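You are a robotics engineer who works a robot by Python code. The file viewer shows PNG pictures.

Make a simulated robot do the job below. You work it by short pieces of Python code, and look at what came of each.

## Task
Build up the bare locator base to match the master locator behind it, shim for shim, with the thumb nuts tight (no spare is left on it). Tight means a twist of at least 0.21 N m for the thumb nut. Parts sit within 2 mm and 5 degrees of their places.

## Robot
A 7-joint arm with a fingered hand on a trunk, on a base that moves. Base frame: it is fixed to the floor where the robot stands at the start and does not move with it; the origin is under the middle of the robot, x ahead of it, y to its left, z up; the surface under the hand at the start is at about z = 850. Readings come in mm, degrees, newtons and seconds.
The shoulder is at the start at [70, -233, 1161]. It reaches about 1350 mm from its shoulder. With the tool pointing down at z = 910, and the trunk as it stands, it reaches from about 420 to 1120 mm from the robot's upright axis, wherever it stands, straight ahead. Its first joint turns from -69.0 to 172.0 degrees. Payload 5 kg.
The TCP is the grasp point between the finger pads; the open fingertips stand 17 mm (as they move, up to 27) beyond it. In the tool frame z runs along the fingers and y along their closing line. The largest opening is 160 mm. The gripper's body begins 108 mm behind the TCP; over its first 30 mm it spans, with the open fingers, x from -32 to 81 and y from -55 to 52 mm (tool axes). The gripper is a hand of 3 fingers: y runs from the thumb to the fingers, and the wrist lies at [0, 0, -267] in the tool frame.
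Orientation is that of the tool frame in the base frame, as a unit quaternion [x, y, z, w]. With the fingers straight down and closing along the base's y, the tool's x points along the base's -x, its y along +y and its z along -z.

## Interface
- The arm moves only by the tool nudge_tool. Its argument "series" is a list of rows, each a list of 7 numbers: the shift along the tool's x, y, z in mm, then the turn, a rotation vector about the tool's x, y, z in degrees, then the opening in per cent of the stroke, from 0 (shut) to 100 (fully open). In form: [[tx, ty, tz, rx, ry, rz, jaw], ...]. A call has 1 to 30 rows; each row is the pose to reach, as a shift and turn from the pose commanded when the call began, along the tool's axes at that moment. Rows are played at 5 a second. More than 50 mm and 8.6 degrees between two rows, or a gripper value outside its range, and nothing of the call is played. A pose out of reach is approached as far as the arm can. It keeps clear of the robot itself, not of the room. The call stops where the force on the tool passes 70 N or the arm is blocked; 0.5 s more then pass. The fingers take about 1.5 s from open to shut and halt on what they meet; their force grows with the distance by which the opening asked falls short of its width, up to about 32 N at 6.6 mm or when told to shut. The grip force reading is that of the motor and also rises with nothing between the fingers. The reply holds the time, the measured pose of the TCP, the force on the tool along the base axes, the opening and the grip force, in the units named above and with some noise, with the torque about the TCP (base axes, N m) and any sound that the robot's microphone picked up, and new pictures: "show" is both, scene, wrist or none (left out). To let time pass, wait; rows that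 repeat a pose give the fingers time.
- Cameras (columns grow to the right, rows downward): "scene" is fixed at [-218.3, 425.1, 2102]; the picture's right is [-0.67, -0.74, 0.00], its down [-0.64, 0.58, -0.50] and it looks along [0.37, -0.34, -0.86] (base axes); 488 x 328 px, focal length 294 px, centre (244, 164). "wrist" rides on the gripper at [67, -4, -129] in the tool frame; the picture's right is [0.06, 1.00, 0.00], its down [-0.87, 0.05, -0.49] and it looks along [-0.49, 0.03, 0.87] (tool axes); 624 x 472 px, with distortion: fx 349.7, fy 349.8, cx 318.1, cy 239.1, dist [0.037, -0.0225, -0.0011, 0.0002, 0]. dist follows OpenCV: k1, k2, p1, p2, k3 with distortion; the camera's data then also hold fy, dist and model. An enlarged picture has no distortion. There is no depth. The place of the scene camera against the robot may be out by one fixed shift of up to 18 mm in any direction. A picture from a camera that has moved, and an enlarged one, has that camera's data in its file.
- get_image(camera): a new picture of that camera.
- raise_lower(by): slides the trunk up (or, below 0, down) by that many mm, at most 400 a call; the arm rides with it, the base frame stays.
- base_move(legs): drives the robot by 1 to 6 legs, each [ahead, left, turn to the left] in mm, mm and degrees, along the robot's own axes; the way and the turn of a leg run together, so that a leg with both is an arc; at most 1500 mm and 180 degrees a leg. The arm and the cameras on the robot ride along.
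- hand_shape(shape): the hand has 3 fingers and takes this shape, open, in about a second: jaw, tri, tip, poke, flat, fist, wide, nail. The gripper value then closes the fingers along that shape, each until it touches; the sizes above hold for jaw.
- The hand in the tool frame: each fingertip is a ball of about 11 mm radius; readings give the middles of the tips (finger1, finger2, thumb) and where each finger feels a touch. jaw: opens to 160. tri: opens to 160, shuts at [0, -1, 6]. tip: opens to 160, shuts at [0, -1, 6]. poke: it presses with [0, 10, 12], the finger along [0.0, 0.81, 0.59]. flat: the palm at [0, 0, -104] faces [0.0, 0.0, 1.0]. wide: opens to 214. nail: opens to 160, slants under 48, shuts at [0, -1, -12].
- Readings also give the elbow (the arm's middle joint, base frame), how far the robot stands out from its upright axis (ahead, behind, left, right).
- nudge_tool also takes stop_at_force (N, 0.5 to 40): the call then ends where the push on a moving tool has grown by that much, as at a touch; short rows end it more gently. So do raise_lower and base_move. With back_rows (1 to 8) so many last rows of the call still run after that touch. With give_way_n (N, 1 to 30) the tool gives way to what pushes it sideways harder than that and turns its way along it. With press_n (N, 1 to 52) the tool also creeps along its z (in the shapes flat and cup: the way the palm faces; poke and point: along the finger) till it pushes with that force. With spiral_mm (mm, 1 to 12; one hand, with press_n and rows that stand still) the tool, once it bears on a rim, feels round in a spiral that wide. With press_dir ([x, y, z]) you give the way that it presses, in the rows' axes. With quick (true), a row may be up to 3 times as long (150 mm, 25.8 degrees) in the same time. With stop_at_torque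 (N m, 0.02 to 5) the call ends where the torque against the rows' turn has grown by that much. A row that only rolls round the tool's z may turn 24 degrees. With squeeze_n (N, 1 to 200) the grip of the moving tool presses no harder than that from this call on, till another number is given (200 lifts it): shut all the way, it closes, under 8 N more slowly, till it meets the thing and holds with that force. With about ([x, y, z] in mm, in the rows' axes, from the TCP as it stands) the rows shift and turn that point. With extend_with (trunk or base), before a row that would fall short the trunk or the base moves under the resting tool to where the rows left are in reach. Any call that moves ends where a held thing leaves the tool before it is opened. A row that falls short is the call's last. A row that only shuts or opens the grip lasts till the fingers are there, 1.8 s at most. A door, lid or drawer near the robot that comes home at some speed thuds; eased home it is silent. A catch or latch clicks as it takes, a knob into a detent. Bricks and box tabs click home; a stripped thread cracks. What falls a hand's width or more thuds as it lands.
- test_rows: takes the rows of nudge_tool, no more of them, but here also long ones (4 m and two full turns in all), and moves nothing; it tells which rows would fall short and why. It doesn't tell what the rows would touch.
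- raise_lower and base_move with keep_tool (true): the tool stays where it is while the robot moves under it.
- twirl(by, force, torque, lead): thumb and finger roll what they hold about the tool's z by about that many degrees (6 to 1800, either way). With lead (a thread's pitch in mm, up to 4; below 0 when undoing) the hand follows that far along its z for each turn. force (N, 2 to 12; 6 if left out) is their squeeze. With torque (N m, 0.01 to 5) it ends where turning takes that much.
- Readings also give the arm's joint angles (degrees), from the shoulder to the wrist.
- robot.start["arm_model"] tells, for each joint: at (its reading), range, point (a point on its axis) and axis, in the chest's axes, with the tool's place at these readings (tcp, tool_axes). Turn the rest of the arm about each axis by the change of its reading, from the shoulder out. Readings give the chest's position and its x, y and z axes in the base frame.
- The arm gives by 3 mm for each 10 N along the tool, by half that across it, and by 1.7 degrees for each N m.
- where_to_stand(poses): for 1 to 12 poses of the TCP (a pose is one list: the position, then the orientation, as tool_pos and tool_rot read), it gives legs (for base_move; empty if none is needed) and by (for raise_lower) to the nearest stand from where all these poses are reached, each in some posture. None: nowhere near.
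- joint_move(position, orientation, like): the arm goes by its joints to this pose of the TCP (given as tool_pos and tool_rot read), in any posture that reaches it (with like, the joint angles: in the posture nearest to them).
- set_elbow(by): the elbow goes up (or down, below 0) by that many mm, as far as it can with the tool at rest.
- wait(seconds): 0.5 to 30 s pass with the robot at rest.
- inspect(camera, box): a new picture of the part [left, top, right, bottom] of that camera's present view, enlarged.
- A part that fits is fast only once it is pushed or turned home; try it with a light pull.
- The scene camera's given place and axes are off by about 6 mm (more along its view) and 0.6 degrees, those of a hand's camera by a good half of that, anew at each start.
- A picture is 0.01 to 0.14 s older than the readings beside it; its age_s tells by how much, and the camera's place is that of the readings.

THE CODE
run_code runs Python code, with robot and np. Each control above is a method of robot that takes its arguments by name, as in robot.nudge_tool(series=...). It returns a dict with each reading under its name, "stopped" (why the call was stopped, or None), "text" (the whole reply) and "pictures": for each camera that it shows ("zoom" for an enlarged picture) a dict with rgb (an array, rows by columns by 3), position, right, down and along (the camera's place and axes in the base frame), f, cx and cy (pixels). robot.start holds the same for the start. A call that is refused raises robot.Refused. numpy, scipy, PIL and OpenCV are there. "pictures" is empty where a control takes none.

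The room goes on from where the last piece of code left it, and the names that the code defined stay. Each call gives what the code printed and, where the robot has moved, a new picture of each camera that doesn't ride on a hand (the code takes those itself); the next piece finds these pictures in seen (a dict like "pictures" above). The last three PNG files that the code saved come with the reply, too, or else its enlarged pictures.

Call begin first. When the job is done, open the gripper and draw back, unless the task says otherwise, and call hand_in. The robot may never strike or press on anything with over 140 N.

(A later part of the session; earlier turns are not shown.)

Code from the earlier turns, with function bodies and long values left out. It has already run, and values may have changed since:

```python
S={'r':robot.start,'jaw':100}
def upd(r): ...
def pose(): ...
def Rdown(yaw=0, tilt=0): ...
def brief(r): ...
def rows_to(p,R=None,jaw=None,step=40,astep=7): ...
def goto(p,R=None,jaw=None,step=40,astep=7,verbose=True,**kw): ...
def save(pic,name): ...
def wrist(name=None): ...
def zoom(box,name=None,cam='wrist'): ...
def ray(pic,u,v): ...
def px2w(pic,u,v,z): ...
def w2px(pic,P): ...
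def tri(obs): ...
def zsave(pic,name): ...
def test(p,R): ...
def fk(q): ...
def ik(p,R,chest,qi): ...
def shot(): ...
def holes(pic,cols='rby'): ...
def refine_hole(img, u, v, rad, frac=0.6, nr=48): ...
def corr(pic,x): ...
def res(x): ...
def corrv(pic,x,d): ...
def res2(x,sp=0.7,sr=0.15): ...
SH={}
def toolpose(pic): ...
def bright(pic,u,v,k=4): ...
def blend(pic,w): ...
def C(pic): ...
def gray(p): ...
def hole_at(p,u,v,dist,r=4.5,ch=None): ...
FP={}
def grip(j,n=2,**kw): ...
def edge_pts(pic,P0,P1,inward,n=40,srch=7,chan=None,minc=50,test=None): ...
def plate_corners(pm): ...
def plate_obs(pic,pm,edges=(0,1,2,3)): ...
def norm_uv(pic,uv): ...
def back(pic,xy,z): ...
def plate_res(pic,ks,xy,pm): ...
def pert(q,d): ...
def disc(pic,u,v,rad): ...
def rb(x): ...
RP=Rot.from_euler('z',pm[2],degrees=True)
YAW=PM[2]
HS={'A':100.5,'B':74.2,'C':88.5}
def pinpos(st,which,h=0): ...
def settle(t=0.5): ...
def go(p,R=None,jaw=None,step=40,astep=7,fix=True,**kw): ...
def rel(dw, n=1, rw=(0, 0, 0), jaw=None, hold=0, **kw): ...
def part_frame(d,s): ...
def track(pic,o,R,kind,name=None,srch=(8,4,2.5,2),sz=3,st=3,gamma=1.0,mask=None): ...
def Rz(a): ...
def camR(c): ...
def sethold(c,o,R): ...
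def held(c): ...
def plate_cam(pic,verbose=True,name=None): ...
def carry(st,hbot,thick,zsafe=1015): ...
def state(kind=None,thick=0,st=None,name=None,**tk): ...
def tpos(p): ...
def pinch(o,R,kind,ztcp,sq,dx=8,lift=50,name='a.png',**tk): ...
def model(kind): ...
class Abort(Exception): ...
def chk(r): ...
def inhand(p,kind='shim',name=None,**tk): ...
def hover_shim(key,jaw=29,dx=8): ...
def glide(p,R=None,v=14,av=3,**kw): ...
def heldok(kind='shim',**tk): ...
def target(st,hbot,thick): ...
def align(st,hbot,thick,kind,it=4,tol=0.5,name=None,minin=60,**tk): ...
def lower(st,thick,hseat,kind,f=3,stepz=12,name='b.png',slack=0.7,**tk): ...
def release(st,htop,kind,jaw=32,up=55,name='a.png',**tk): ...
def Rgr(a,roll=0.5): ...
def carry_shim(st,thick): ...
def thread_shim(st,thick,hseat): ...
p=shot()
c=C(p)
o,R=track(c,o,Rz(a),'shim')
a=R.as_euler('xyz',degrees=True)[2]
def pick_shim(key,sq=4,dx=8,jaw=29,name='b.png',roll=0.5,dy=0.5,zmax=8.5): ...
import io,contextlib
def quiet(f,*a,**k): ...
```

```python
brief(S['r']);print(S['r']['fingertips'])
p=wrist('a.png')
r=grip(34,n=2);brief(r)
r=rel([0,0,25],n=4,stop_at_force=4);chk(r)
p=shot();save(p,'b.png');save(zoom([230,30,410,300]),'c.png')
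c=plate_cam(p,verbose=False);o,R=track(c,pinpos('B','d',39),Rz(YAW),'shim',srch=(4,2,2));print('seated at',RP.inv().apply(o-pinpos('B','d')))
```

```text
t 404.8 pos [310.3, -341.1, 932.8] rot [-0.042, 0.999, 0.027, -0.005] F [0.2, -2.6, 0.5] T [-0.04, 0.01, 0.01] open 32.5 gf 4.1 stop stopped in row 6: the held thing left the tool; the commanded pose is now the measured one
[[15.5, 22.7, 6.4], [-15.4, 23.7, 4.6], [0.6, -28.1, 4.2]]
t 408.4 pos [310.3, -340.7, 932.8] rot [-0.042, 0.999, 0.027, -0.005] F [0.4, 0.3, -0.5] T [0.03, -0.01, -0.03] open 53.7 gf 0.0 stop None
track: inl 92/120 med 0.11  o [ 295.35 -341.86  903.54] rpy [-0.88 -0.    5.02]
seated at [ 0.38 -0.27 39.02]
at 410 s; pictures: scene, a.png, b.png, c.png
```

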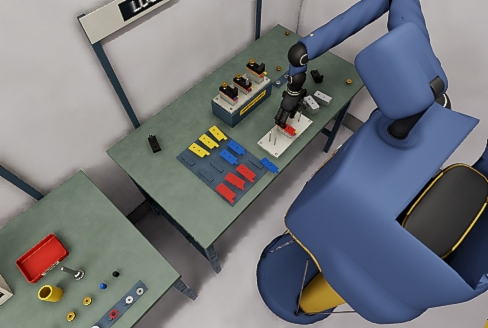

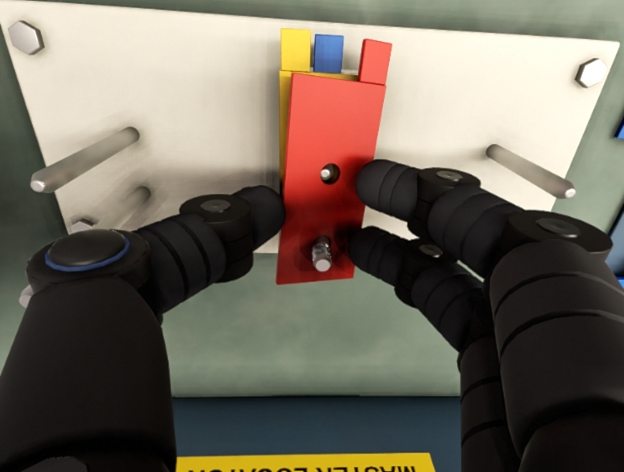

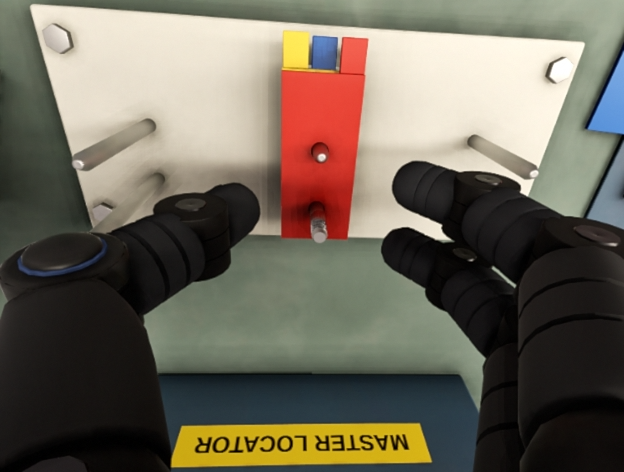

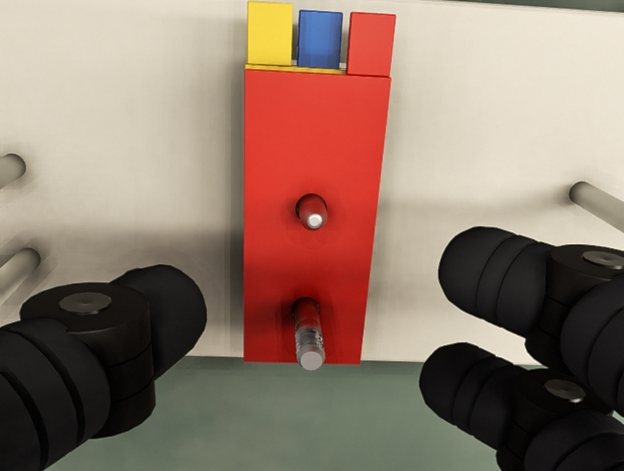

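```python
def pick_block(d,s,kind,ztcp,jaw=34,sq=200,dx=8,**tk):
    o,a=part_frame(d,s);cen=o+Rz(a).apply([dx,0,0])
    p0=pose()[0]
    if p0[2]<1000: go([p0[0],p0[1],1005],fix=False)
    go([cen[0],cen[1],1005],Rdown(a),fix=False,jaw=jaw)
    go([cen[0],cen[1],ztcp+45],Rdown(a),step=20)
    p=shot();o,R=track(C(p),o,Rz(a),kind,'c.png',**tk)
    a=R.as_euler('xyz',degrees=True)[2];cen=o+Rz(a).apply([dx,0.3,0])
    r=go([cen[0],cen[1],ztcp],Rdown(a),stop_at_force=5,step=12)
    p1=shot();c=C(p1);o1,R1=track(c,o,Rz(a),kind,**tk);brief(S['r']);sethold(c,o1,R1);q,rr=inhand(p1,kind,**tk)
    if abs(S['r']['tool_pos'][2]-ztcp)>2.5 or abs(q[1])>2.5: raise Abort('not down')
    r=grip(0,n=3,squeeze_n=sq);brief(r)
    r=rel([0,0,40],n=5);chk(r);p=shot();brief(S['r']);q,rr=inhand(p,kind,'a.png',**tk);save(p,'b.png')
quiet(pick_block,FP['R1d'],FP['R1s'],'riser',899)
```

```text
t 421.6 pos [324.6, -560.8, 899.3] rot [0.148, 0.989, 0.0, 0.003] F [-0.4, -0.8, 0.4] T [-0.03, -0.03, -0.04] open 53.9 gf 0.0 stop None
    in tool: top centre [-0.37  0.14 -6.74] rpy [-0.31  0.28  0.31]
t 423.7 pos [324.7, -561.3, 899.8] rot [0.148, 0.989, 0.0, 0.003] F [-0.3, -0.1, -0.2] T [0.02, 0.02, -0.01] open 34.7 gf 31.6 stop None
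t 425.7 pos [325.6, -560.1, 941.0] rot [0.147, 0.989, -0.001, 0.003] F [0.2, -0.2, -6.0] T [0.01, 0.0, 0.01] open 34.7 gf 32.3 stop None
    in tool: top centre [-0.37  1.43 -7.1 ] rpy [-0.94  0.18  0.28]
at 426 s; pictures: scene, c.png, a.png, b.png
```

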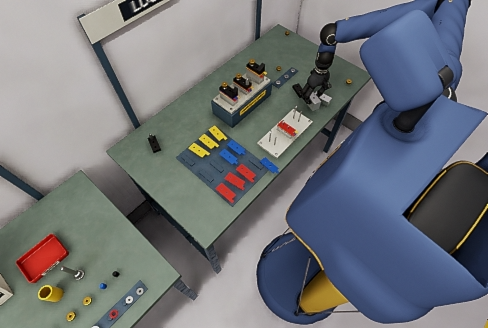

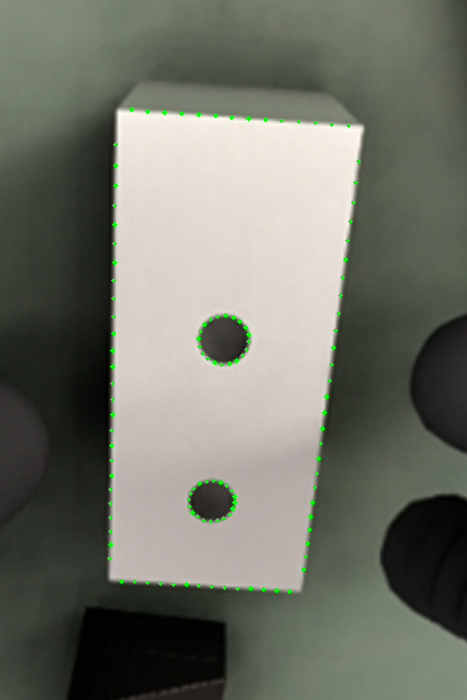

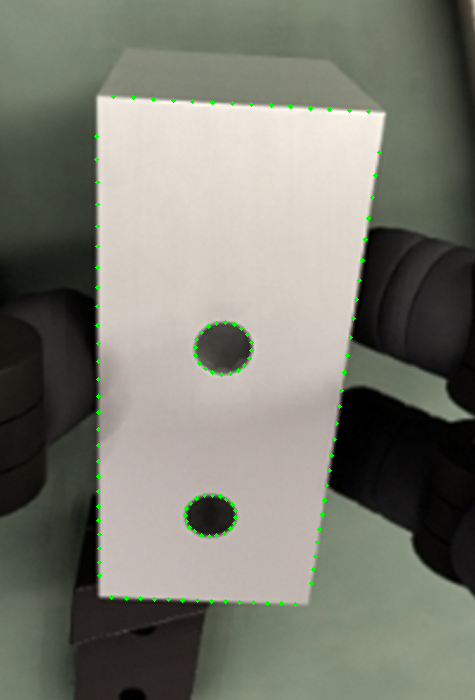

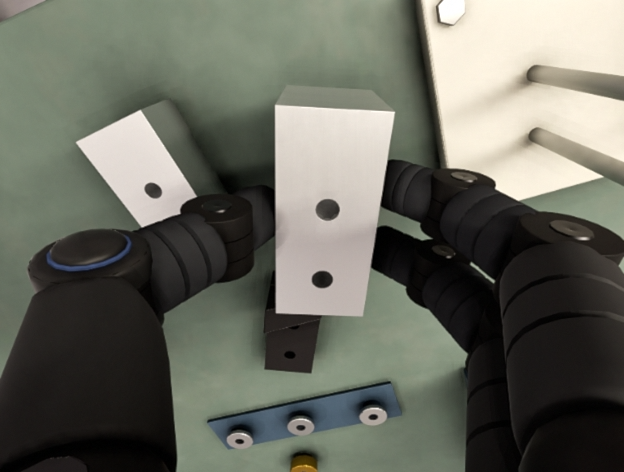

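```python
def carry_block(st,thick,kind,**tk):
    pt,Rt=target(st,HS[st]+6,thick);p0=pose()[0]
    zs=max(pt[2]+12,pt[2]+(HS['A']-HS[st])+10 if (p0[1]<-440) else 0,pt[2]+(HS['C']-HS[st])+10 if (p0[1]>-240) else 0)
    glide([p0[0],p0[1],zs],v=14)
    glide([pt[0],pt[1],zs],Rt,v=16);heldok(kind,**tk)
    pt,Rt=target(st,HS[st]+6,thick)
    glide(pt,Rt,v=6,stop_at_force=5)
def thread_block(st,thick,kind,**tk):
    p,c,err=align(st,HS[st]+3,thick,kind,tol=0.45,**tk)
    r=rel([0,0,-9],n=6,stop_at_force=5);brief(r);chk(r)
    q,p=state(kind,thick,st,**tk);save(p,'a.png')
    if q[2]-thick>HS[st]-3: raise Abort('not on the stud')
quiet(carry_block,'A',55,'riser')
quiet(thread_block,'A',55,'riser')
```

```text
in tool: top centre [-0.51  1.34 -6.83] rpy [-0.63 -0.05  0.21]
  err [ 0.42  0.04 -2.64] rot [-0.88 -0.3  -0.02]
  err [-0.75 -0.68  0.03] rot [-0.14 -0.22 -0.04]
  err [-0.85 -0.77  0.  ] rot [ 0.07  0.15 -0.05]
  err [ 0.14 -0.05  0.15] rot [ 0.04  0.17 -0.04]
t 440.3 pos [311.1, -440.6, 1007.6] rot [-0.042, 0.999, -0.003, 0.001] F [1.2, -0.5, -5.8] T [0.01, -0.04, -0.01] open 35.0 gf 32.1 stop None
   part in station frame [ -0.62   0.1  150.06] bottom 95.1 F [0.3, 0.2, -5.3] T [-0.02, -0.05, 0.01]
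at 441 s; pictures: scene, a.png
```

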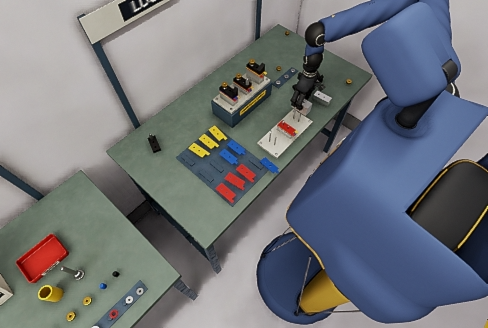

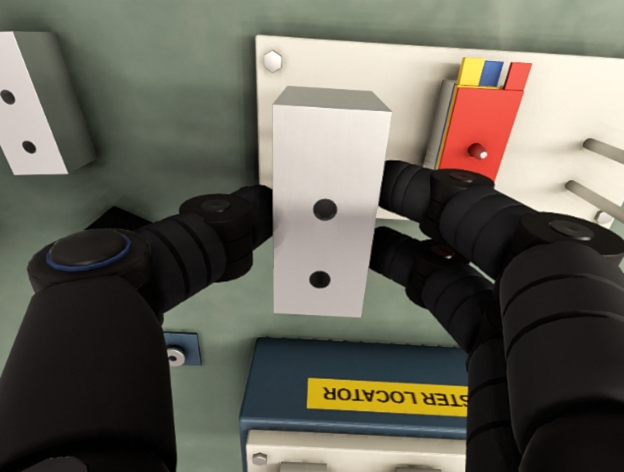

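```python
left=quiet(lower,'A',55,0,'riser',f=10,stepz=15)
```

```text
Traceback (most recent call last):
  File "code51", line 2, in <module>
    left=quiet(lower,'A',55,0,'riser',f=10,stepz=15)
TypeError: quiet() got multiple values for argument 'f'
at 441 s; pictures: none, as the robot has not moved
```

```python
def quiet(fn,/,*a,**k):
    buf=io.StringIO()
    try:
        with contextlib.redirect_stdout(buf): return fn(*a,**k)
    finally:
        for l in buf.getvalue().split('\n'):
            if l and not l.startswith('track'): print(l.split(' tips')[0])
left=quiet(lower,'A',55,0,'riser',f=10,stepz=15)
```

```text
off [-0.18  0.26] left 95.2 F [0.7, 0.6, -5.4] open 35.0
   off [0.01 0.43] left 78.9 F [1.1, 0.5, -4.6] open 35.0
   off [0.03 1.52] left 75.1 F [1.6, 0.2, -5.4] open 35.0
   off [-0.35 -0.28] left 50.3 F [0.7, 0.5, -5.8] open 34.8
   off [-0.24 -0.14] left 33.2 F [1.0, 2.7, -3.8] open 34.6
   off [-0.31 -0.62] left 20.3 F [-0.2, 5.0, -3.4] open 34.3
   off [-0.29 -0.61] left 4.1 F [2.7, -0.2, -5.2] open 34.3
   off [-0.35 -0.62] left 2.1 F [-0.6, 2.0, 0.6] open 34.5
   off [-0.3  -0.63] left 2.1 F [-2.0, 2.2, 7.1] open 34.6
!! stopped in row 2: the force on the tool changed by as much as was asked; the commanded pose now lies on the row's line, as far along as the tool got []
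   off [ 0.45 -0.61] left 2.0 F [1.2, 1.8, -3.7] open 34.7
   off [ 0.47 -0.57] left 2.0 F [1.3, -0.3, 4.1] open 34.7
   off [ 0.42 -0.54] left 2.0 F [-0.5, -2.7, 9.7] open 34.7
   off [ 0.31 -0.65] left 2.1 F [-0.8, -1.3, 15.6] open 34.8
   off [ 0.33 -0.7 ] left 2.2 F [0.7, -4.7, 19.3] open 35.6
at 464 s; pictures: scene, b.png
```

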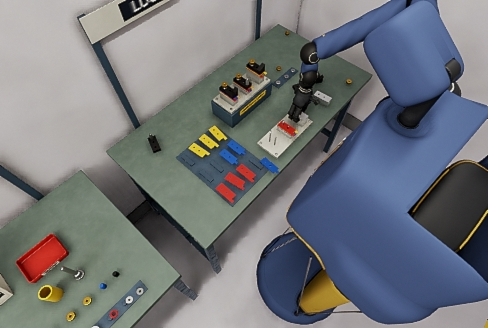

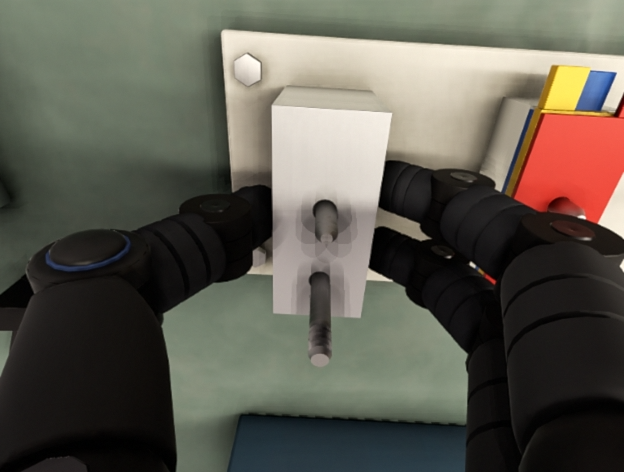

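```python
r=rel([0,0,5],n=3);brief(r)
def lower(st,thick,hseat,kind,f=3,stepz=12,name='b.png',slack=0.7,fmax=4,**tk):
    stops=0
    for i in range(14):
        p=shot();c=plate_cam(p,verbose=False);o,R=held(c)
        o,R=track(c,o,R,kind,srch=(4,2,2),sz=1,st=1.5,**tk);sethold(c,o,R)
        q=RP.inv().apply(o+R.apply([16,0,-thick])-pinpos(st,'d'))-[16,0,0];left=q[2]-hseat
        print('   off',q[:2],'left %.1f'%left,'F',S['r']['wrist_force'],'open',S['r']['opening'])
        if left<slack or stops>=2 or S['r']['wrist_force'][2]>fmax: break
        d=RP.apply([-0.5*q[0],-0.5*q[1],-min(stepz,left+0.3)])
        r=rel(d,n=max(2,int(-d[2]/2)),stop_at_force=f);chk(r)
        if r['stopped']: stops+=1
    save(p,name);return left
quiet(release,'A',57,'riser',jaw=34,up=70,name='d.png')
d=FP['R2d'].copy();s=FP['R2s'].copy();d[2]=s[2]=891
quiet(pick_block,d,s,'riser',885)
```

```text
t 465.3 pos [310.2, -441.2, 915.0] rot [-0.042, 0.999, -0.002, 0.002] F [0.9, -3.4, 12.1] T [0.05, 0.0, 0.03] open 36.2 gf 32.1 stop None
seated at [ 0.19 -0.77 57.06] expected 57
t 483.3 pos [319.5, -649.4, 884.8] rot [-0.089, 0.996, -0.001, -0.001] F [0.2, -0.3, -0.4] T [-0.01, -0.03, 0.01] open 54.1 gf 0.0 stop None
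    in tool: top centre [ 0.69 -0.96 -5.78] rpy [ 0.18 -0.09 -0.25]
t 485.7 pos [317.9, -649.0, 885.3] rot [-0.089, 0.996, -0.001, -0.001] F [-0.3, 0.2, 1.1] T [-0.03, 0.01, 0.02] open 35.3 gf 31.8 stop None
t 487.7 pos [317.7, -649.3, 925.8] rot [-0.089, 0.996, -0.001, -0.001] F [-0.3, -0.1, -3.3] T [0.0, 0.02, 0.03] open 35.3 gf 31.8 stop None
    in tool: top centre [ 0.63  0.83 -6.18] rpy [-0.13 -0.31 -0.16]
at 488 s; pictures: scene, c.png, a.png, b.png
```

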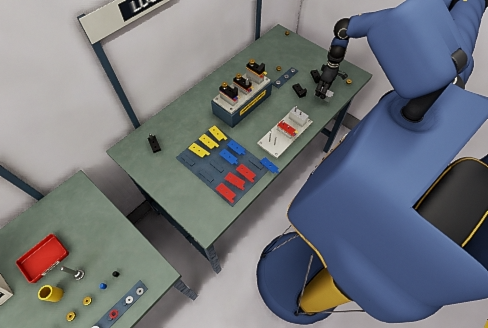

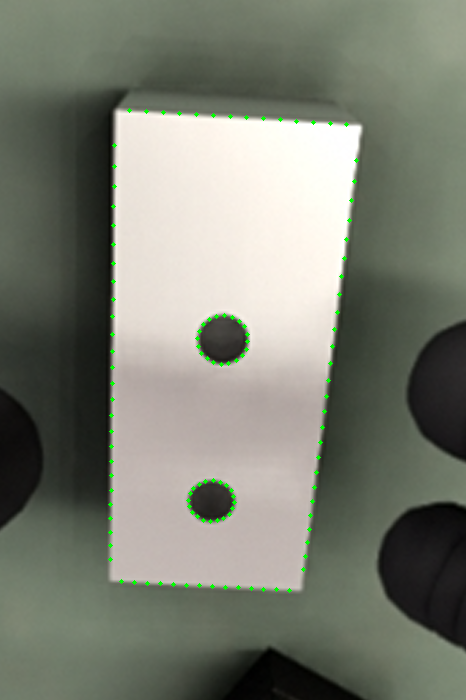

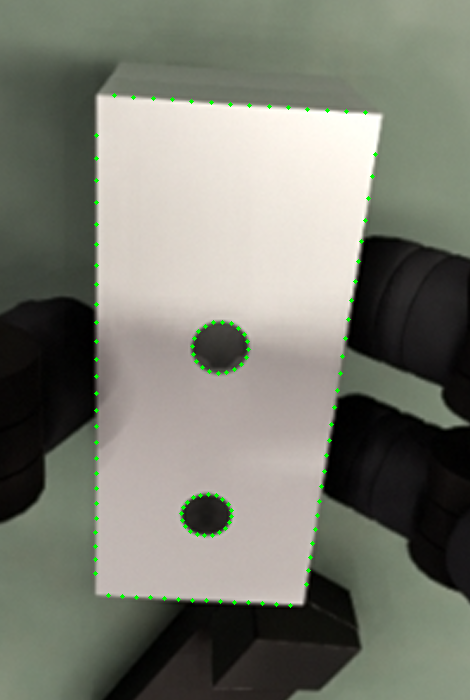

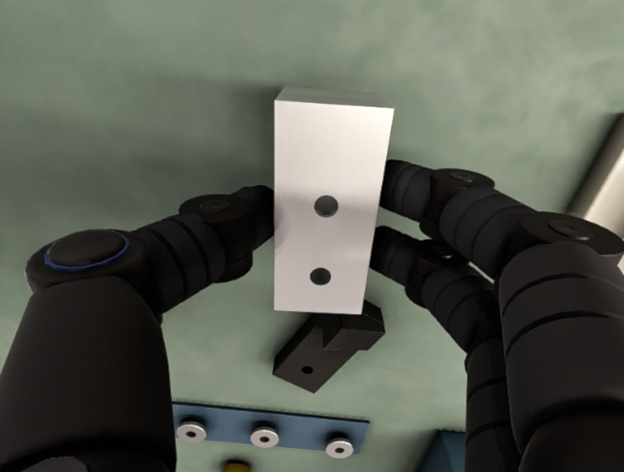

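```python
quiet(carry_block,'C',42,'riser')
quiet(thread_block,'C',42,'riser')
left=quiet(lower,'C',42,0,'riser',f=10,stepz=15)
```

```text
in tool: top centre [ 0.36  0.21 -5.83] rpy [ 0.29  0.02 -0.17]
  err [-0.03 -1.1  -2.43] rot [ 0.06 -0.22 -0.05]
  err [-0.03  0.26  0.07] rot [0.23 0.25 0.41]
t 505.1 pos [293.8, -242.5, 983.3] rot [-0.04, 0.999, -0.005, 0.002] F [0.2, 0.6, -4.3] T [0.06, -0.02, 0.0] open 34.9 gf 32.0 stop None
   part in station frame [ -0.16  -0.31 124.46] bottom 82.5 F [-0.6, 0.7, -3.5] T [0.0, 0.0, -0.03]
   off [-0.03 -0.58] left 82.5 F [0.2, -0.1, -2.9] open 34.6
   off [0.05 0.27] left 67.3 F [-0.1, 0.3, -4.4] open 33.5
   off [0.03 0.64] left 51.2 F [1.8, 0.4, -3.4] open 33.5
   off [0.09 0.42] left 37.4 F [-0.2, 1.5, -3.1] open 33.9
   off [ 0.12 -0.1 ] left 23.2 F [-0.1, 2.9, -3.4] open 34.3
   off [-0.06 -0.42] left 7.6 F [0.0, 2.6, -2.2] open 34.8
   off [ 0.14 -0.45] left 0.4 F [0.6, 2.1, -3.8] open 34.8
at 519 s; pictures: scene, a.png, b.png
```

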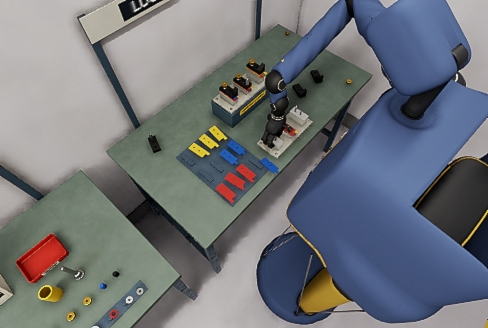

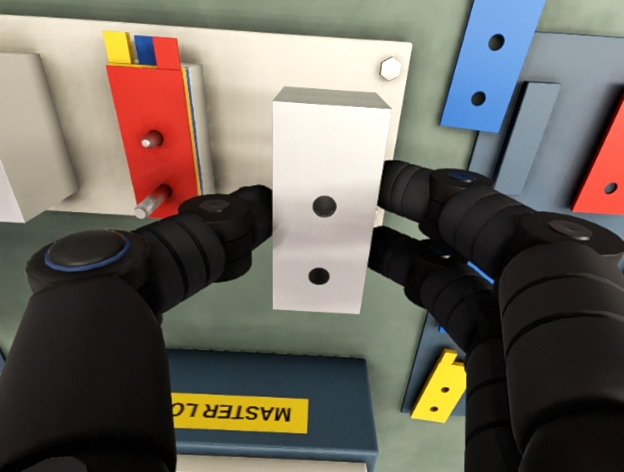

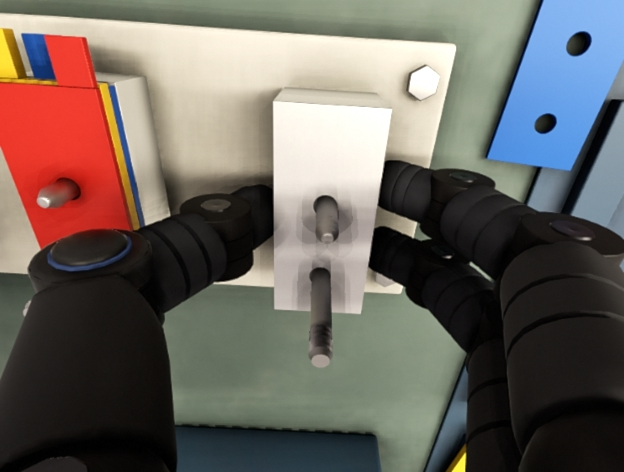

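```python
quiet(release,'C',42,'riser',jaw=34,up=70,name='c.png')
go(pose()[0]+[0,0,25],fix=False)
go([440,-60,1000],fix=False)
q,rr=quiet(pick_shim,'y2',dy=1.0)
```

```text
seated at [ 0.19 -0.52 40.91] expected 42
  off [-0.22  1.22 -1.39]
  off [0.28 0.01 0.08]
t 542.5 pos [522.7, 59.9, 871.3] rot [-0.088, 0.996, 0.002, 0.0] F [-0.4, -1.0, 4.2] T [-0.06, -0.02, 0.03] open 46.7 gf 0.0 stop None
[[16.1, 33.1, 18.5], [-13.0, 32.8, 19.5], [1.1, -38.7, 18.0]]
    in tool: top centre [-0.05 -0.72  5.08] rpy [-0.19  0.13 -0.01]
t 544.1 pos [523.0, 59.7, 871.4] rot [-0.088, 0.996, 0.002, -0.003] F [-0.1, -0.3, 2.1] T [-0.02, -0.01, -0.01] open 37.3 gf 3.6 stop None
    in tool: top centre [0.01 0.28 5.11] rpy [-0.59  0.12  0.07]
at 546 s; pictures: scene, c.png, b.png
```

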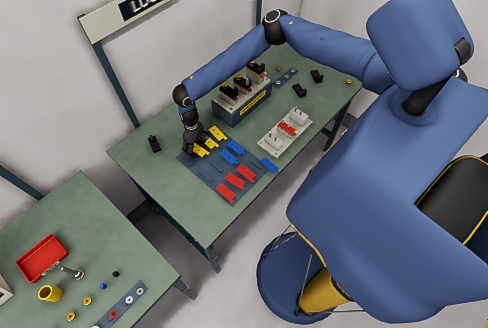

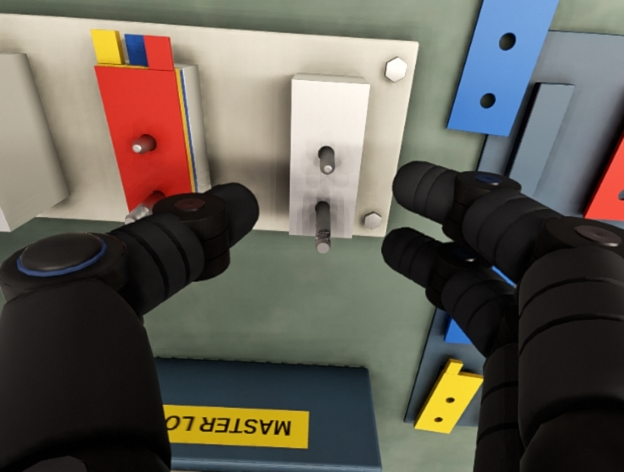

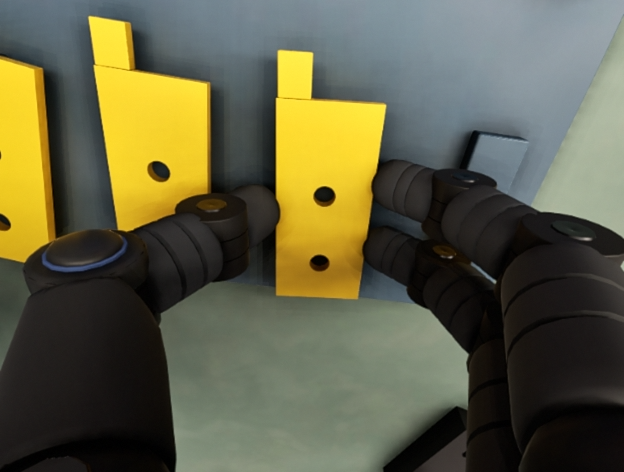

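```python
quiet(carry_shim,'C',5)
left=quiet(thread_shim,'C',5,41.2)
quiet(release,'C',46,'shim',name='c.png')
```

```text
in tool: top centre [0.05 0.29 5.1 ] rpy [-0.67  0.04  0.09]
    in tool: top centre [-0.07  0.29  5.32] rpy [-0.78 -0.    0.06]
    in tool: top centre [-0.07  0.28  5.3 ] rpy [-0.63  0.01  0.06]
    in tool: top centre [-0.09  0.3   5.42] rpy [-0.52 -0.19  0.06]
    in tool: top centre [0.06 0.28 5.42] rpy [-0.52 -0.44  0.07]
  err [-0.24 -0.97 -2.39] rot [ 0.21  0.4  -0.08]
  err [-0.39 -0.21  0.3 ] rot [-0.32 -0.18 -0.1 ]
t 570.8 pos [293.6, -242.1, 958.5] rot [-0.043, 0.999, 0.008, -0.004] F [0.2, -0.5, -0.7] T [0.04, -0.08, 0.01] open 36.1 gf 3.3 stop None
   part in station frame [ 0.01 -0.16 89.09] bottom 84.1 F [-0.6, 0.7, 0.0] T [-0.01, -0.01, 0.01]
   off [-0.06 -0.04] left 42.8 F [-1.2, 0.4, -0.7] open 36.1
   off [0.97 0.09] left 30.4 F [-0.9, -1.2, 0.3] open 36.1
   off [0.37 0.16] left 18.4 F [-0.5, -0.7, -1.1] open 36.1
   off [-0.35 -0.33] left 5.9 F [0.3, 0.5, -0.1] open 36.0
   off [-0.35  0.13] left 0.7 F [-0.3, -1.4, 1.3] open 36.0
seated at [-0.18 -0.06 48.26] expected 46
at 584 s; pictures: scene, a.png, b.png, c.png
```

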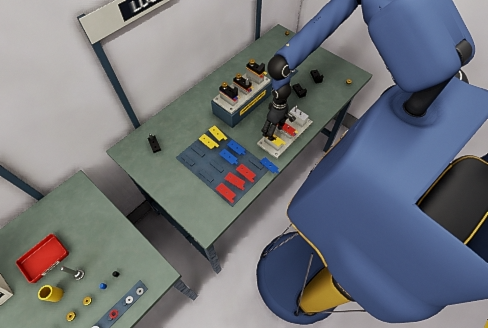

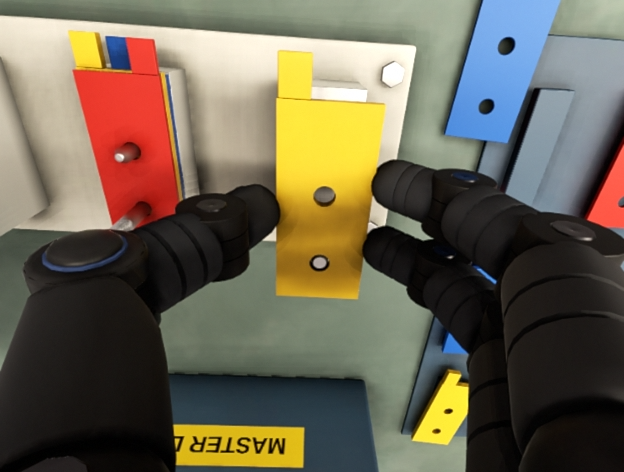

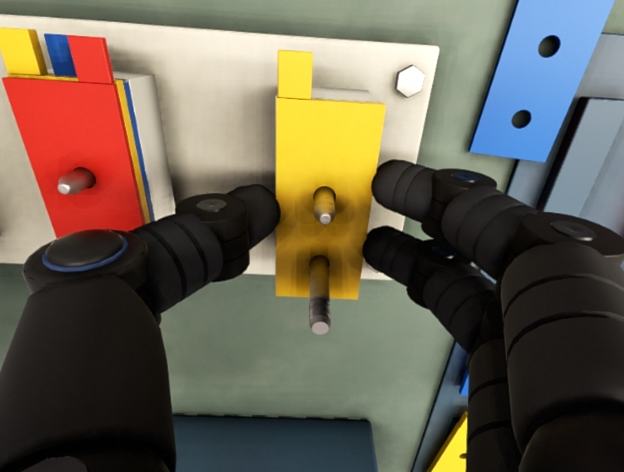

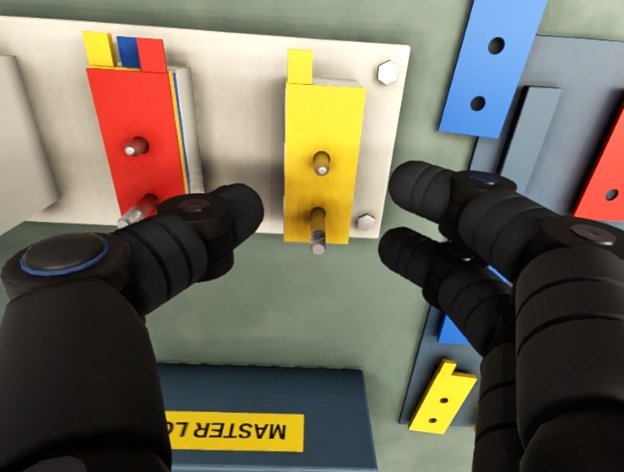

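```python
def look_at(P,name,half=45,pic=None):
    p=pic or shot();u,v=w2px(C(p),P)[0];d=(np.array(P)-p['position'])@p['along'];h=half*350/d
    z=zoom([max(0,u-h*1.32),max(0,v-h),min(624,u+h*1.32),min(472,v+h)]);return z
go(pose()[0]+[0,0,30],fix=False)
go([320,-110,960],Rdown(-70,-15),fix=False,jaw=70)
p=shot();save(p,'a.png');zsave(look_at(pinpos('C','d',42),None,45,p),'b.png')
```

```text
!! None ['out of reach, approached as far as the arm can: row 11 (row 11: joint 5, 7 at its end (1 is at the shoulder); short by 7.0 mm and 4.0 degrees)']
Traceback (most recent call last):
  File "code57", line 6, in <module>
    go([320,-110,960],Rdown(-70,-15),fix=False,jaw=70)
    ~~^^^^^^^^^^^^^^^^^^^^^^^^^^^^^^^^^^^^^^^^^^^^^^^^
  File "code27", line 12, in go
    r=goto(p,R,jaw,step,astep,verbose=False,**kw);chk(r);bad=r['stopped'] or 'out of reach' in r['text']
                                                  ~~~^^^
  File "code36", line 6, in chk
    if 'out of reach' in r['text']: raise Abort('reach')
                                    ^^^^^^^^^^^^^^^^^^^^
Abort: reach
at 588 s; pictures: scene
```

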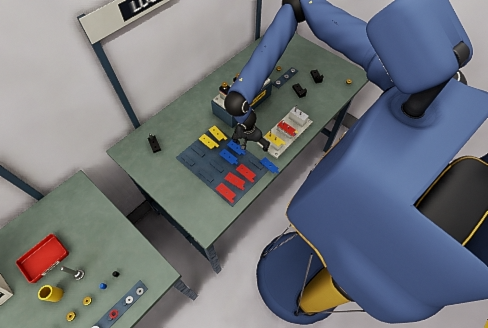

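```python
p=shot();save(p,'a.png');zsave(look_at(pinpos('C','d',42),None,45,p),'b.png');brief(S['r'])
```

```text
t 588.6 pos [321.6, -116.1, 962.1] rot [0.544, 0.83, -0.072, 0.102] F [-0.7, 0.9, -0.3] T [0.05, -0.01, 0.02] open 109.0 gf 0.0 stop None
at 589 s; pictures: scene, a.png, b.png
```

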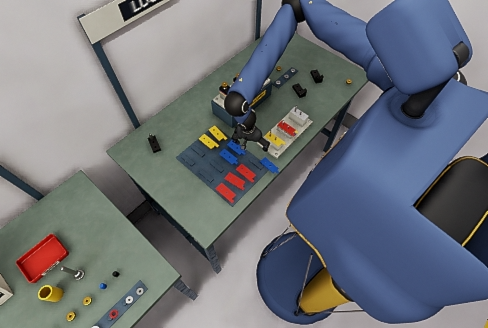

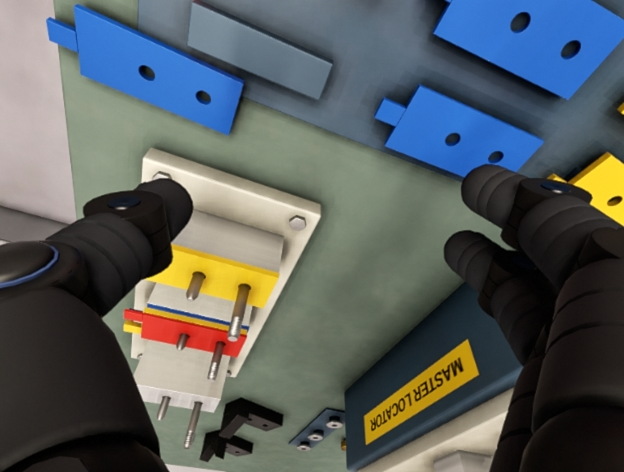

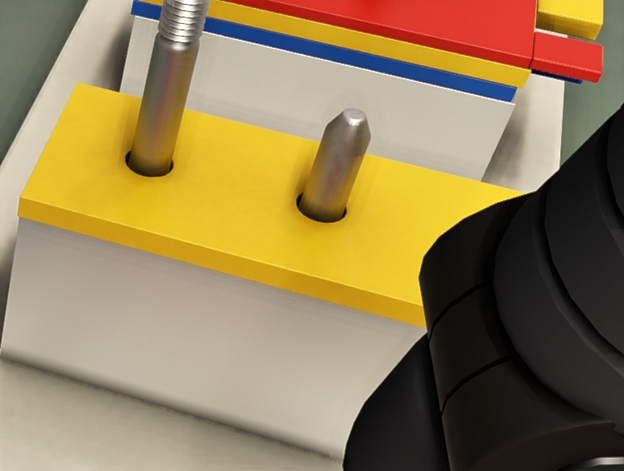

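```python
go([320,-80,990],Rdown(YAW),fix=False,jaw=29)
q,rr=quiet(pick_shim,'r1',dy=-0.3,zmax=9)
glide([pose()[0][0],pose()[0][1],888],v=5);quiet(heldok)
```

```text
off [-0.51  1.22  0.28]
  off [ 0.66  0.13 -0.28]
t 603.5 pos [269.6, -31.1, 873.3] rot [-0.04, 0.999, 0.004, 0.0] F [-1.0, 0.0, 4.3] T [-0.13, 0.03, -0.02] open 46.2 gf 0.0 stop None
[[15.9, 44.3, 10.0], None, [1.5, -38.9, 18.7]]
    in tool: top centre [-1.28  0.45  7.54] rpy [-0.83  0.25  0.12]
t 605.6 pos [270.0, -30.8, 873.5] rot [-0.04, 0.999, 0.005, 0.0] F [0.7, -0.7, 3.3] T [-0.06, 0.0, 0.01] open 35.5 gf 4.4 stop None
    in tool: top centre [-1.21  0.09  8.37] rpy [-1.02 -0.52 -0.11]
    in tool: top centre [-1.2   0.08  8.4 ] rpy [-1.25 -0.53 -0.16]
at 609 s; pictures: scene, b.png
```

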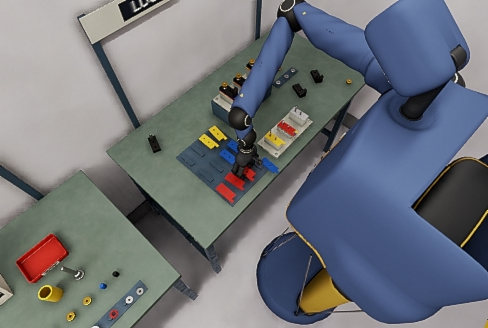

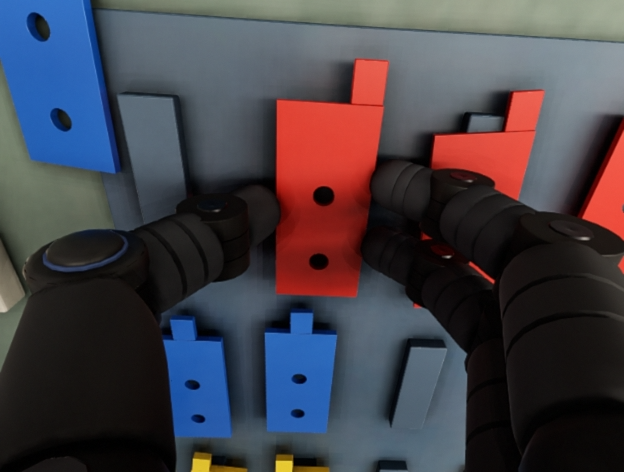

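```python
def to_yard(x=442,y=-262):
    p0=pose()[0]
    glide([x,min(p0[1],-60) if p0[1]<0 else p0[1]-40,891],Rgr(YAW),v=12)
    glide([x,y,889],Rgr(YAW),v=12);quiet(heldok)
    r=rel([0,0,-24],n=8,stop_at_force=2.5);brief(r);chk(r)
    p=shot();q,rr=quiet(inhand,p);o,R=held(C(p))
    r=grip(31,n=2);r=rel([0,0,40],n=4);p=shot()
    o,R=track(C(p),[o[0],o[1],853.5],Rz(YAW),'shim','a.png');save(p,'b.png')
    return o,R
oY,RY=to_yard()
```

```text
in tool: top centre [-1.22  0.1   8.63] rpy [-1.36 -0.56 -0.18]
t 620.8 pos [441.8, -263.7, 868.2] rot [-0.044, 0.999, 0.004, 0.0] F [-0.1, -0.1, -0.1] T [-0.03, 0.01, 0.02] open 34.9 gf 4.3 stop stopped in row 8: the force on the tool changed by as much as was asked; the commanded pose now lies on the row's line, as far along as the tool got
!! stopped in row 8: the force on the tool changed by as much as was asked; the commanded pose now lies on the row's line, as far along as the tool got []
    in tool: top centre [-1.27  0.12  8.68] rpy [-1.12 -0.51 -0.11]
track: inl 120/120 med 0.10  o [ 434.72 -263.08  852.98] rpy [0.19 0.07 3.96]
at 624 s; pictures: scene, a.png, b.png
```

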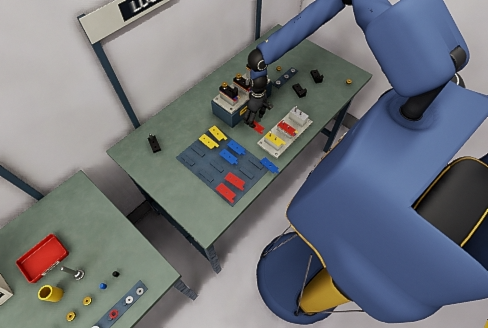

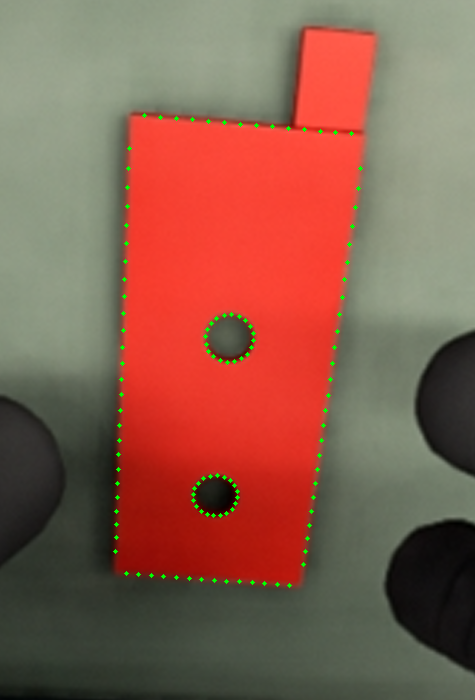

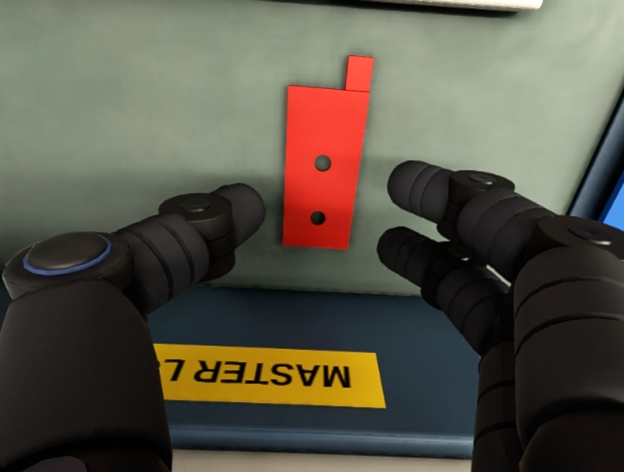

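```python
def nail_down(o,a,dx=8,dy=0.0,jaw=30,zs=850,kind='shim'):
    cen=o+Rz(a).apply([dx,dy+1.0,0]);R=Rgr(a,NROLL)
    go([cen[0],cen[1],zs+40],R,jaw=jaw,fix=False);grip(jaw,2)
    go([cen[0],cen[1],zs+14],R,stop_at_force=4,step=12)
    for k in range(3):
        p1=shot();c=C(p1);o,Ro=track(c,o,Rz(a),kind);a=Ro.as_euler('xyz',degrees=True)[2];R=Rgr(a,NROLL)
        tgt=o+Rz(a).apply([dx,dy+1.0,0]);tgt[2]=zs+14;d=tgt-tpos(p1);print('  off',d)
        if np.linalg.norm(d[:2])<0.8: break
        goto(pose()[0]+d,R,verbose=False)
    r=rel([0,0,-10],n=4,stop_at_force=2.5);chk(r)
    r=upd(robot.nudge_tool(series=[[0,0,0,0,0,0,S['jaw']]]*8,press_n=3));brief(r);print(r['fingertips'],r.get('touch'))
    p1=shot();c=C(p1);o1,R1=track(c,o,Rz(a),kind);sethold(c,o1,R1);q,rr=inhand(p1,kind);save(p1,'a.png')
NROLL=0.8
go(pose()[0]+[0,0,15],fix=False)
r=upd(robot.hand_shape(shape='nail'));S['jaw']=100;grip(30,3)
nail_down(oY,RY.as_euler('xyz',degrees=True)[2])
```

```text
track: inl 120/120 med 0.10  o [ 434.02 -263.67  853.78] rpy [ 0.04 -0.08  3.99]
  off [ 0.06 -0.09 -1.04]
t 637.8 pos [443.5, -261.3, 849.4] rot [-0.033, 0.999, 0.007, 0.003] F [-0.6, 0.0, 4.0] T [-0.08, 0.01, -0.04] open 48.2 gf 0.1 stop None
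[[15.0, 34.4, -12.1], [-14.9, 35.3, -10.2], [0.8, -36.3, -13.0]] [None, [-10.2, 29.2, 0.3], [2.2, -33.1, -1.3]]
track: inl 120/120 med 0.09  o [ 435.37 -263.98  853.63] rpy [-0.59  0.04  3.96]
track: inl 120/120 med 0.10  o [ 435.38 -263.98  853.61] rpy [-0.55  0.03  3.96]
    in tool: top centre [ 0.49 -2.36 -3.98] rpy [-1.3   0.43  0.12] tips [[15.0, 34.4, -12.1], [-14.9, 35.3, -10.2], [0.8, -36.3, -13.0]] touch [[21.3, 28.6, -1.1], [-8.6, 28.8, 0.7], [3.3, -31.9, -1.0]] open 48.2 gf 0.0
at 638 s; pictures: scene, a.png
```

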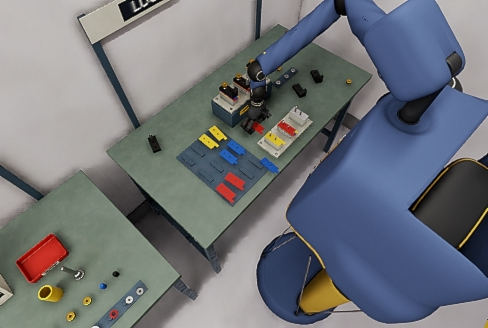

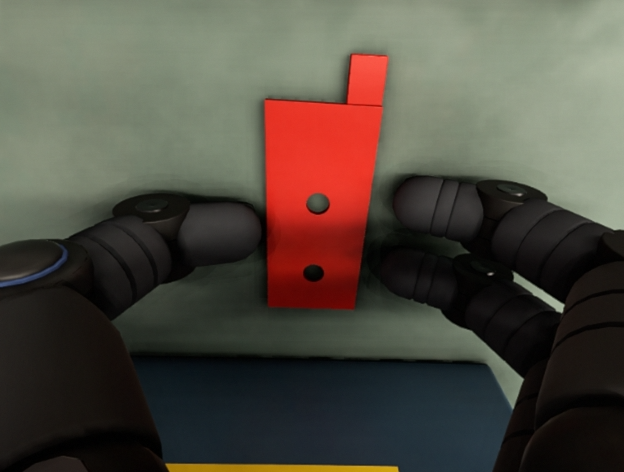

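```python
r=grip(0,n=3,squeeze_n=5,press_n=3);brief(r);print(r['fingertips'],r.get('touch'))
inhand(shot())
r=rel([0,0,10],n=2);chk(r);p=shot();inhand(p,'shim','a.png');save(p,'b.png');brief(S['r'])
```

```text
t 639.4 pos [443.4, -260.8, 849.4] rot [-0.035, 0.999, 0.007, 0.003] F [0.2, 1.1, 2.1] T [-0.01, -0.03, 0.0] open 31.1 gf 4.8 stop None
[[15.3, 25.2, -11.7], [-14.7, 25.1, -10.6], [0.6, -29.5, -13.3]] [[15.1, 19.2, -3.3], [-15.6, 19.8, -2.1], [1.0, -23.5, -1.8]]
track: inl 101/120 med 0.10  o [ 435.04 -261.79  853.62] rpy [-0.66  0.06  4.02]
    in tool: top centre [ 0.58 -0.16 -3.85] rpy [-1.49  0.47  0.05] tips [[14.6, 25.7, -12.9], [-15.9, 26.0, -10.9], [0.6, -29.5, -13.3]] touch [[14.9, 18.9, -2.2], [-15.3, 19.1, -2.1], [0.8, -21.7, -2.1]] open 30.8 gf 5.3
track: inl 103/120 med 0.09  o [ 434.83 -262.88  862.52] rpy [0.18 0.07 3.92]
    in tool: top centre [ 0.62 -0.31 -3.62] rpy [-0.7   0.46  0.06] tips [[15.0, 24.0, -11.8], [-14.6, 25.4, -10.9], [0.6, -29.5, -13.3]] touch [[14.4, 18.9, -2.4], [-16.2, 18.7, -2.1], [1.0, -20.0, -0.6]] open 30.1 gf 5.1
t 641.3 pos [444.3, -261.5, 858.8] rot [-0.034, 0.999, 0.008, 0.003] F [0.2, -0.9, -0.7] T [-0.02, -0.02, 0.0] open 30.1 gf 5.1 stop None
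at 641 s; pictures: scene, a.png, b.png
```

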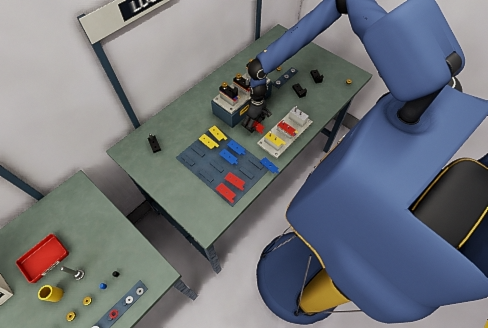

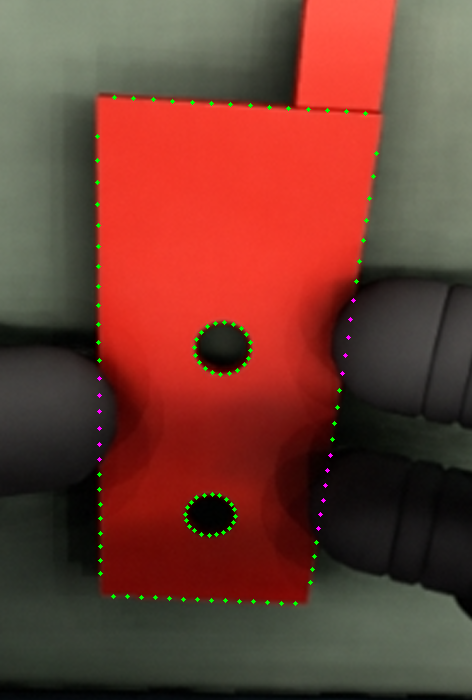

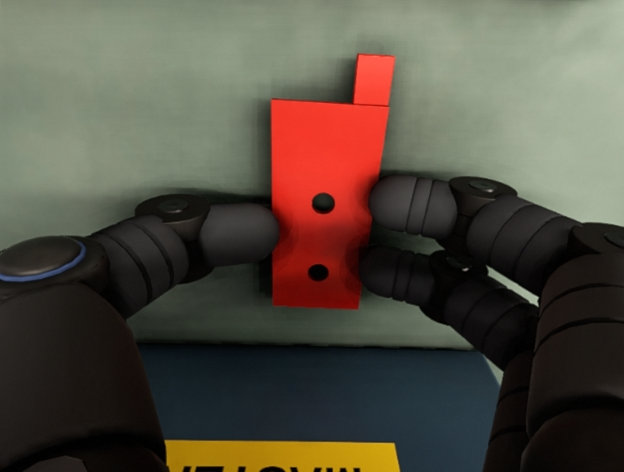

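```python
LOST=25
def heldok(kind='shim',**tk):
    p=shot()
    if S['r']['opening']<LOST: raise Abort('lost')
    return inhand(p,kind,**tk)
def align(st,hbot,thick,kind,it=4,tol=0.5,name=None,**tk):
    for k in range(it+1):
        p=shot();c=plate_cam(p,verbose=False);o,R=held(c)
        if S['r']['opening']<LOST: raise Abort('lost')
        o,R=track(c,o,R,kind,srch=(3,2,2),sz=1,st=1,name=name,**tk);sethold(c,o,R)
        ot=pinpos(st,'d',hbot+thick);Rt=Rz(YAW)
        dR=Rt*R.inv();mid=np.array([30,0,-thick]);err=ot+Rt.apply(mid)-(o+R.apply(mid))
        print('  err',err,'rot',dR.as_rotvec(degrees=True))
        if (np.linalg.norm(err[:2])<tol and abs(err[2])<1.5 and dR.magnitude()<np.radians(0.8)) or k==it: break
        if np.linalg.norm(err)>8 or dR.magnitude()>np.radians(5): raise Abort('align')
        p0,R0=pose();g=1 if k==0 else 0.7
        dp=(ot-o)+(dR.apply(p0-o)-(p0-o))
        r=rel(dp*g,n=2,rw=dR.as_rotvec(degrees=True)*g,stop_at_force=3);chk(r)
    return p,c,err
for k in range(3):
    rows=[[x,y,-z,0,0,0,0] for x,y,z in [(0,0,5),(0,12,8),(0,30,8),(0,12,3),(0,-12,8),(0,-30,3),(0,-10,8),(0,0,0)]]
    r=upd(robot.nudge_tool(series=rows));chk(r)
    quiet(heldok);print(S['r']['opening'],S['r']['touch'])
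```

```text
in tool: top centre [ 0.62 -0.34 -3.61] rpy [-0.73  0.46  0.02]
30.0 [[14.6, 19.7, -2.2], [-15.0, 18.8, -2.9], [1.5, -21.5, -1.0]]
    in tool: top centre [ 0.61 -0.36 -3.6 ] rpy [-0.79  0.46  0.  ]
30.0 [[14.6, 19.1, -1.9], [-15.5, 19.3, -2.0], [1.0, -20.9, -1.5]]
    in tool: top centre [ 0.62 -0.09 -4.08] rpy [-2.6   0.48  0.02]
30.2 [[14.8, 18.6, -1.5], [-14.7, 19.1, -1.3], [0.0, -21.6, -2.8]]
at 649 s; pictures: scene
```

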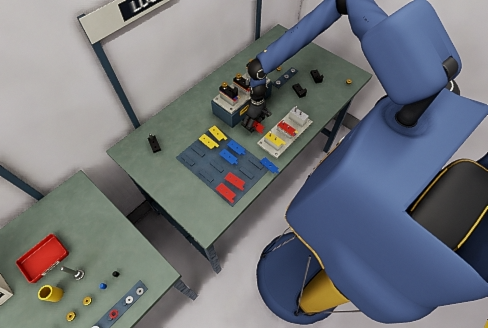

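```python
def carry_from_yard(st,thick):
    p0=pose()[0]
    pt,Rt=target(st,HS[st]+6,thick)
    if abs(pt[1]+10-p0[1])>30: glide([p0[0],pt[1]+10,885],Rt,v=12);heldok()
    glide([435,pt[1]+10,pt[2]+12],Rt,v=12);heldok()
    pt,Rt=target(st,HS[st]+6,thick)
    glide(pt+[0,0,10],Rt,v=12)
    glide(pt,Rt,v=5);heldok()
quiet(carry_from_yard,'C',3)
left=quiet(thread_shim,'C',3,47)
```

```text
in tool: top centre [ 0.62 -0.32 -3.87] rpy [-2.3  -0.05 -0.05]
    in tool: top centre [ 0.84 -0.34 -4.16] rpy [-2.3   0.08  0.04]
    in tool: top centre [ 0.82 -0.99 -3.06] rpy [ 0.53 -0.44  0.06]
  err [ 0.51 -1.11 -1.77] rot [-0.27  0.07 -0.02]
  err [-0.83  0.22 -0.35] rot [1.49 0.4  0.14]
  err [-0.43 -0.88 -0.15] rot [0.37 0.31 0.15]
  err [0.28 0.65 0.23] rot [-3.68 -0.62 -0.43]
  err [0.25 0.74 1.06] rot [-1.11 -0.49 -0.04]
t 669.5 pos [294.7, -241.3, 947.2] rot [-0.044, 0.999, 0.006, -0.004] F [0.6, -0.4, -0.8] T [0.0, 0.01, 0.0] open 29.4 gf 4.7 stop None
   part in station frame [-0.52 -1.19 89.62] bottom 86.6 F [0.4, 0.0, -0.2] T [0.0, 0.01, 0.02]
Traceback (most recent call last):
  File "code64", line 11, in <module>
    left=quiet(thread_shim,'C',3,47)
  File "code52", line 5, in quiet
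    with contextlib.redirect_stdout(buf): return fn(*a,**k)
                                                 ~~^^^^^^^^
  File "code44", line 19, in thread_shim
    if q[2]-thick>HS[st]-3: raise Abort('not on the stud')
                            ^^^^^^^^^^^^^^^^^^^^^^^^^^^^^^
Abort: not on the stud
at 670 s; pictures: scene, a.png
```

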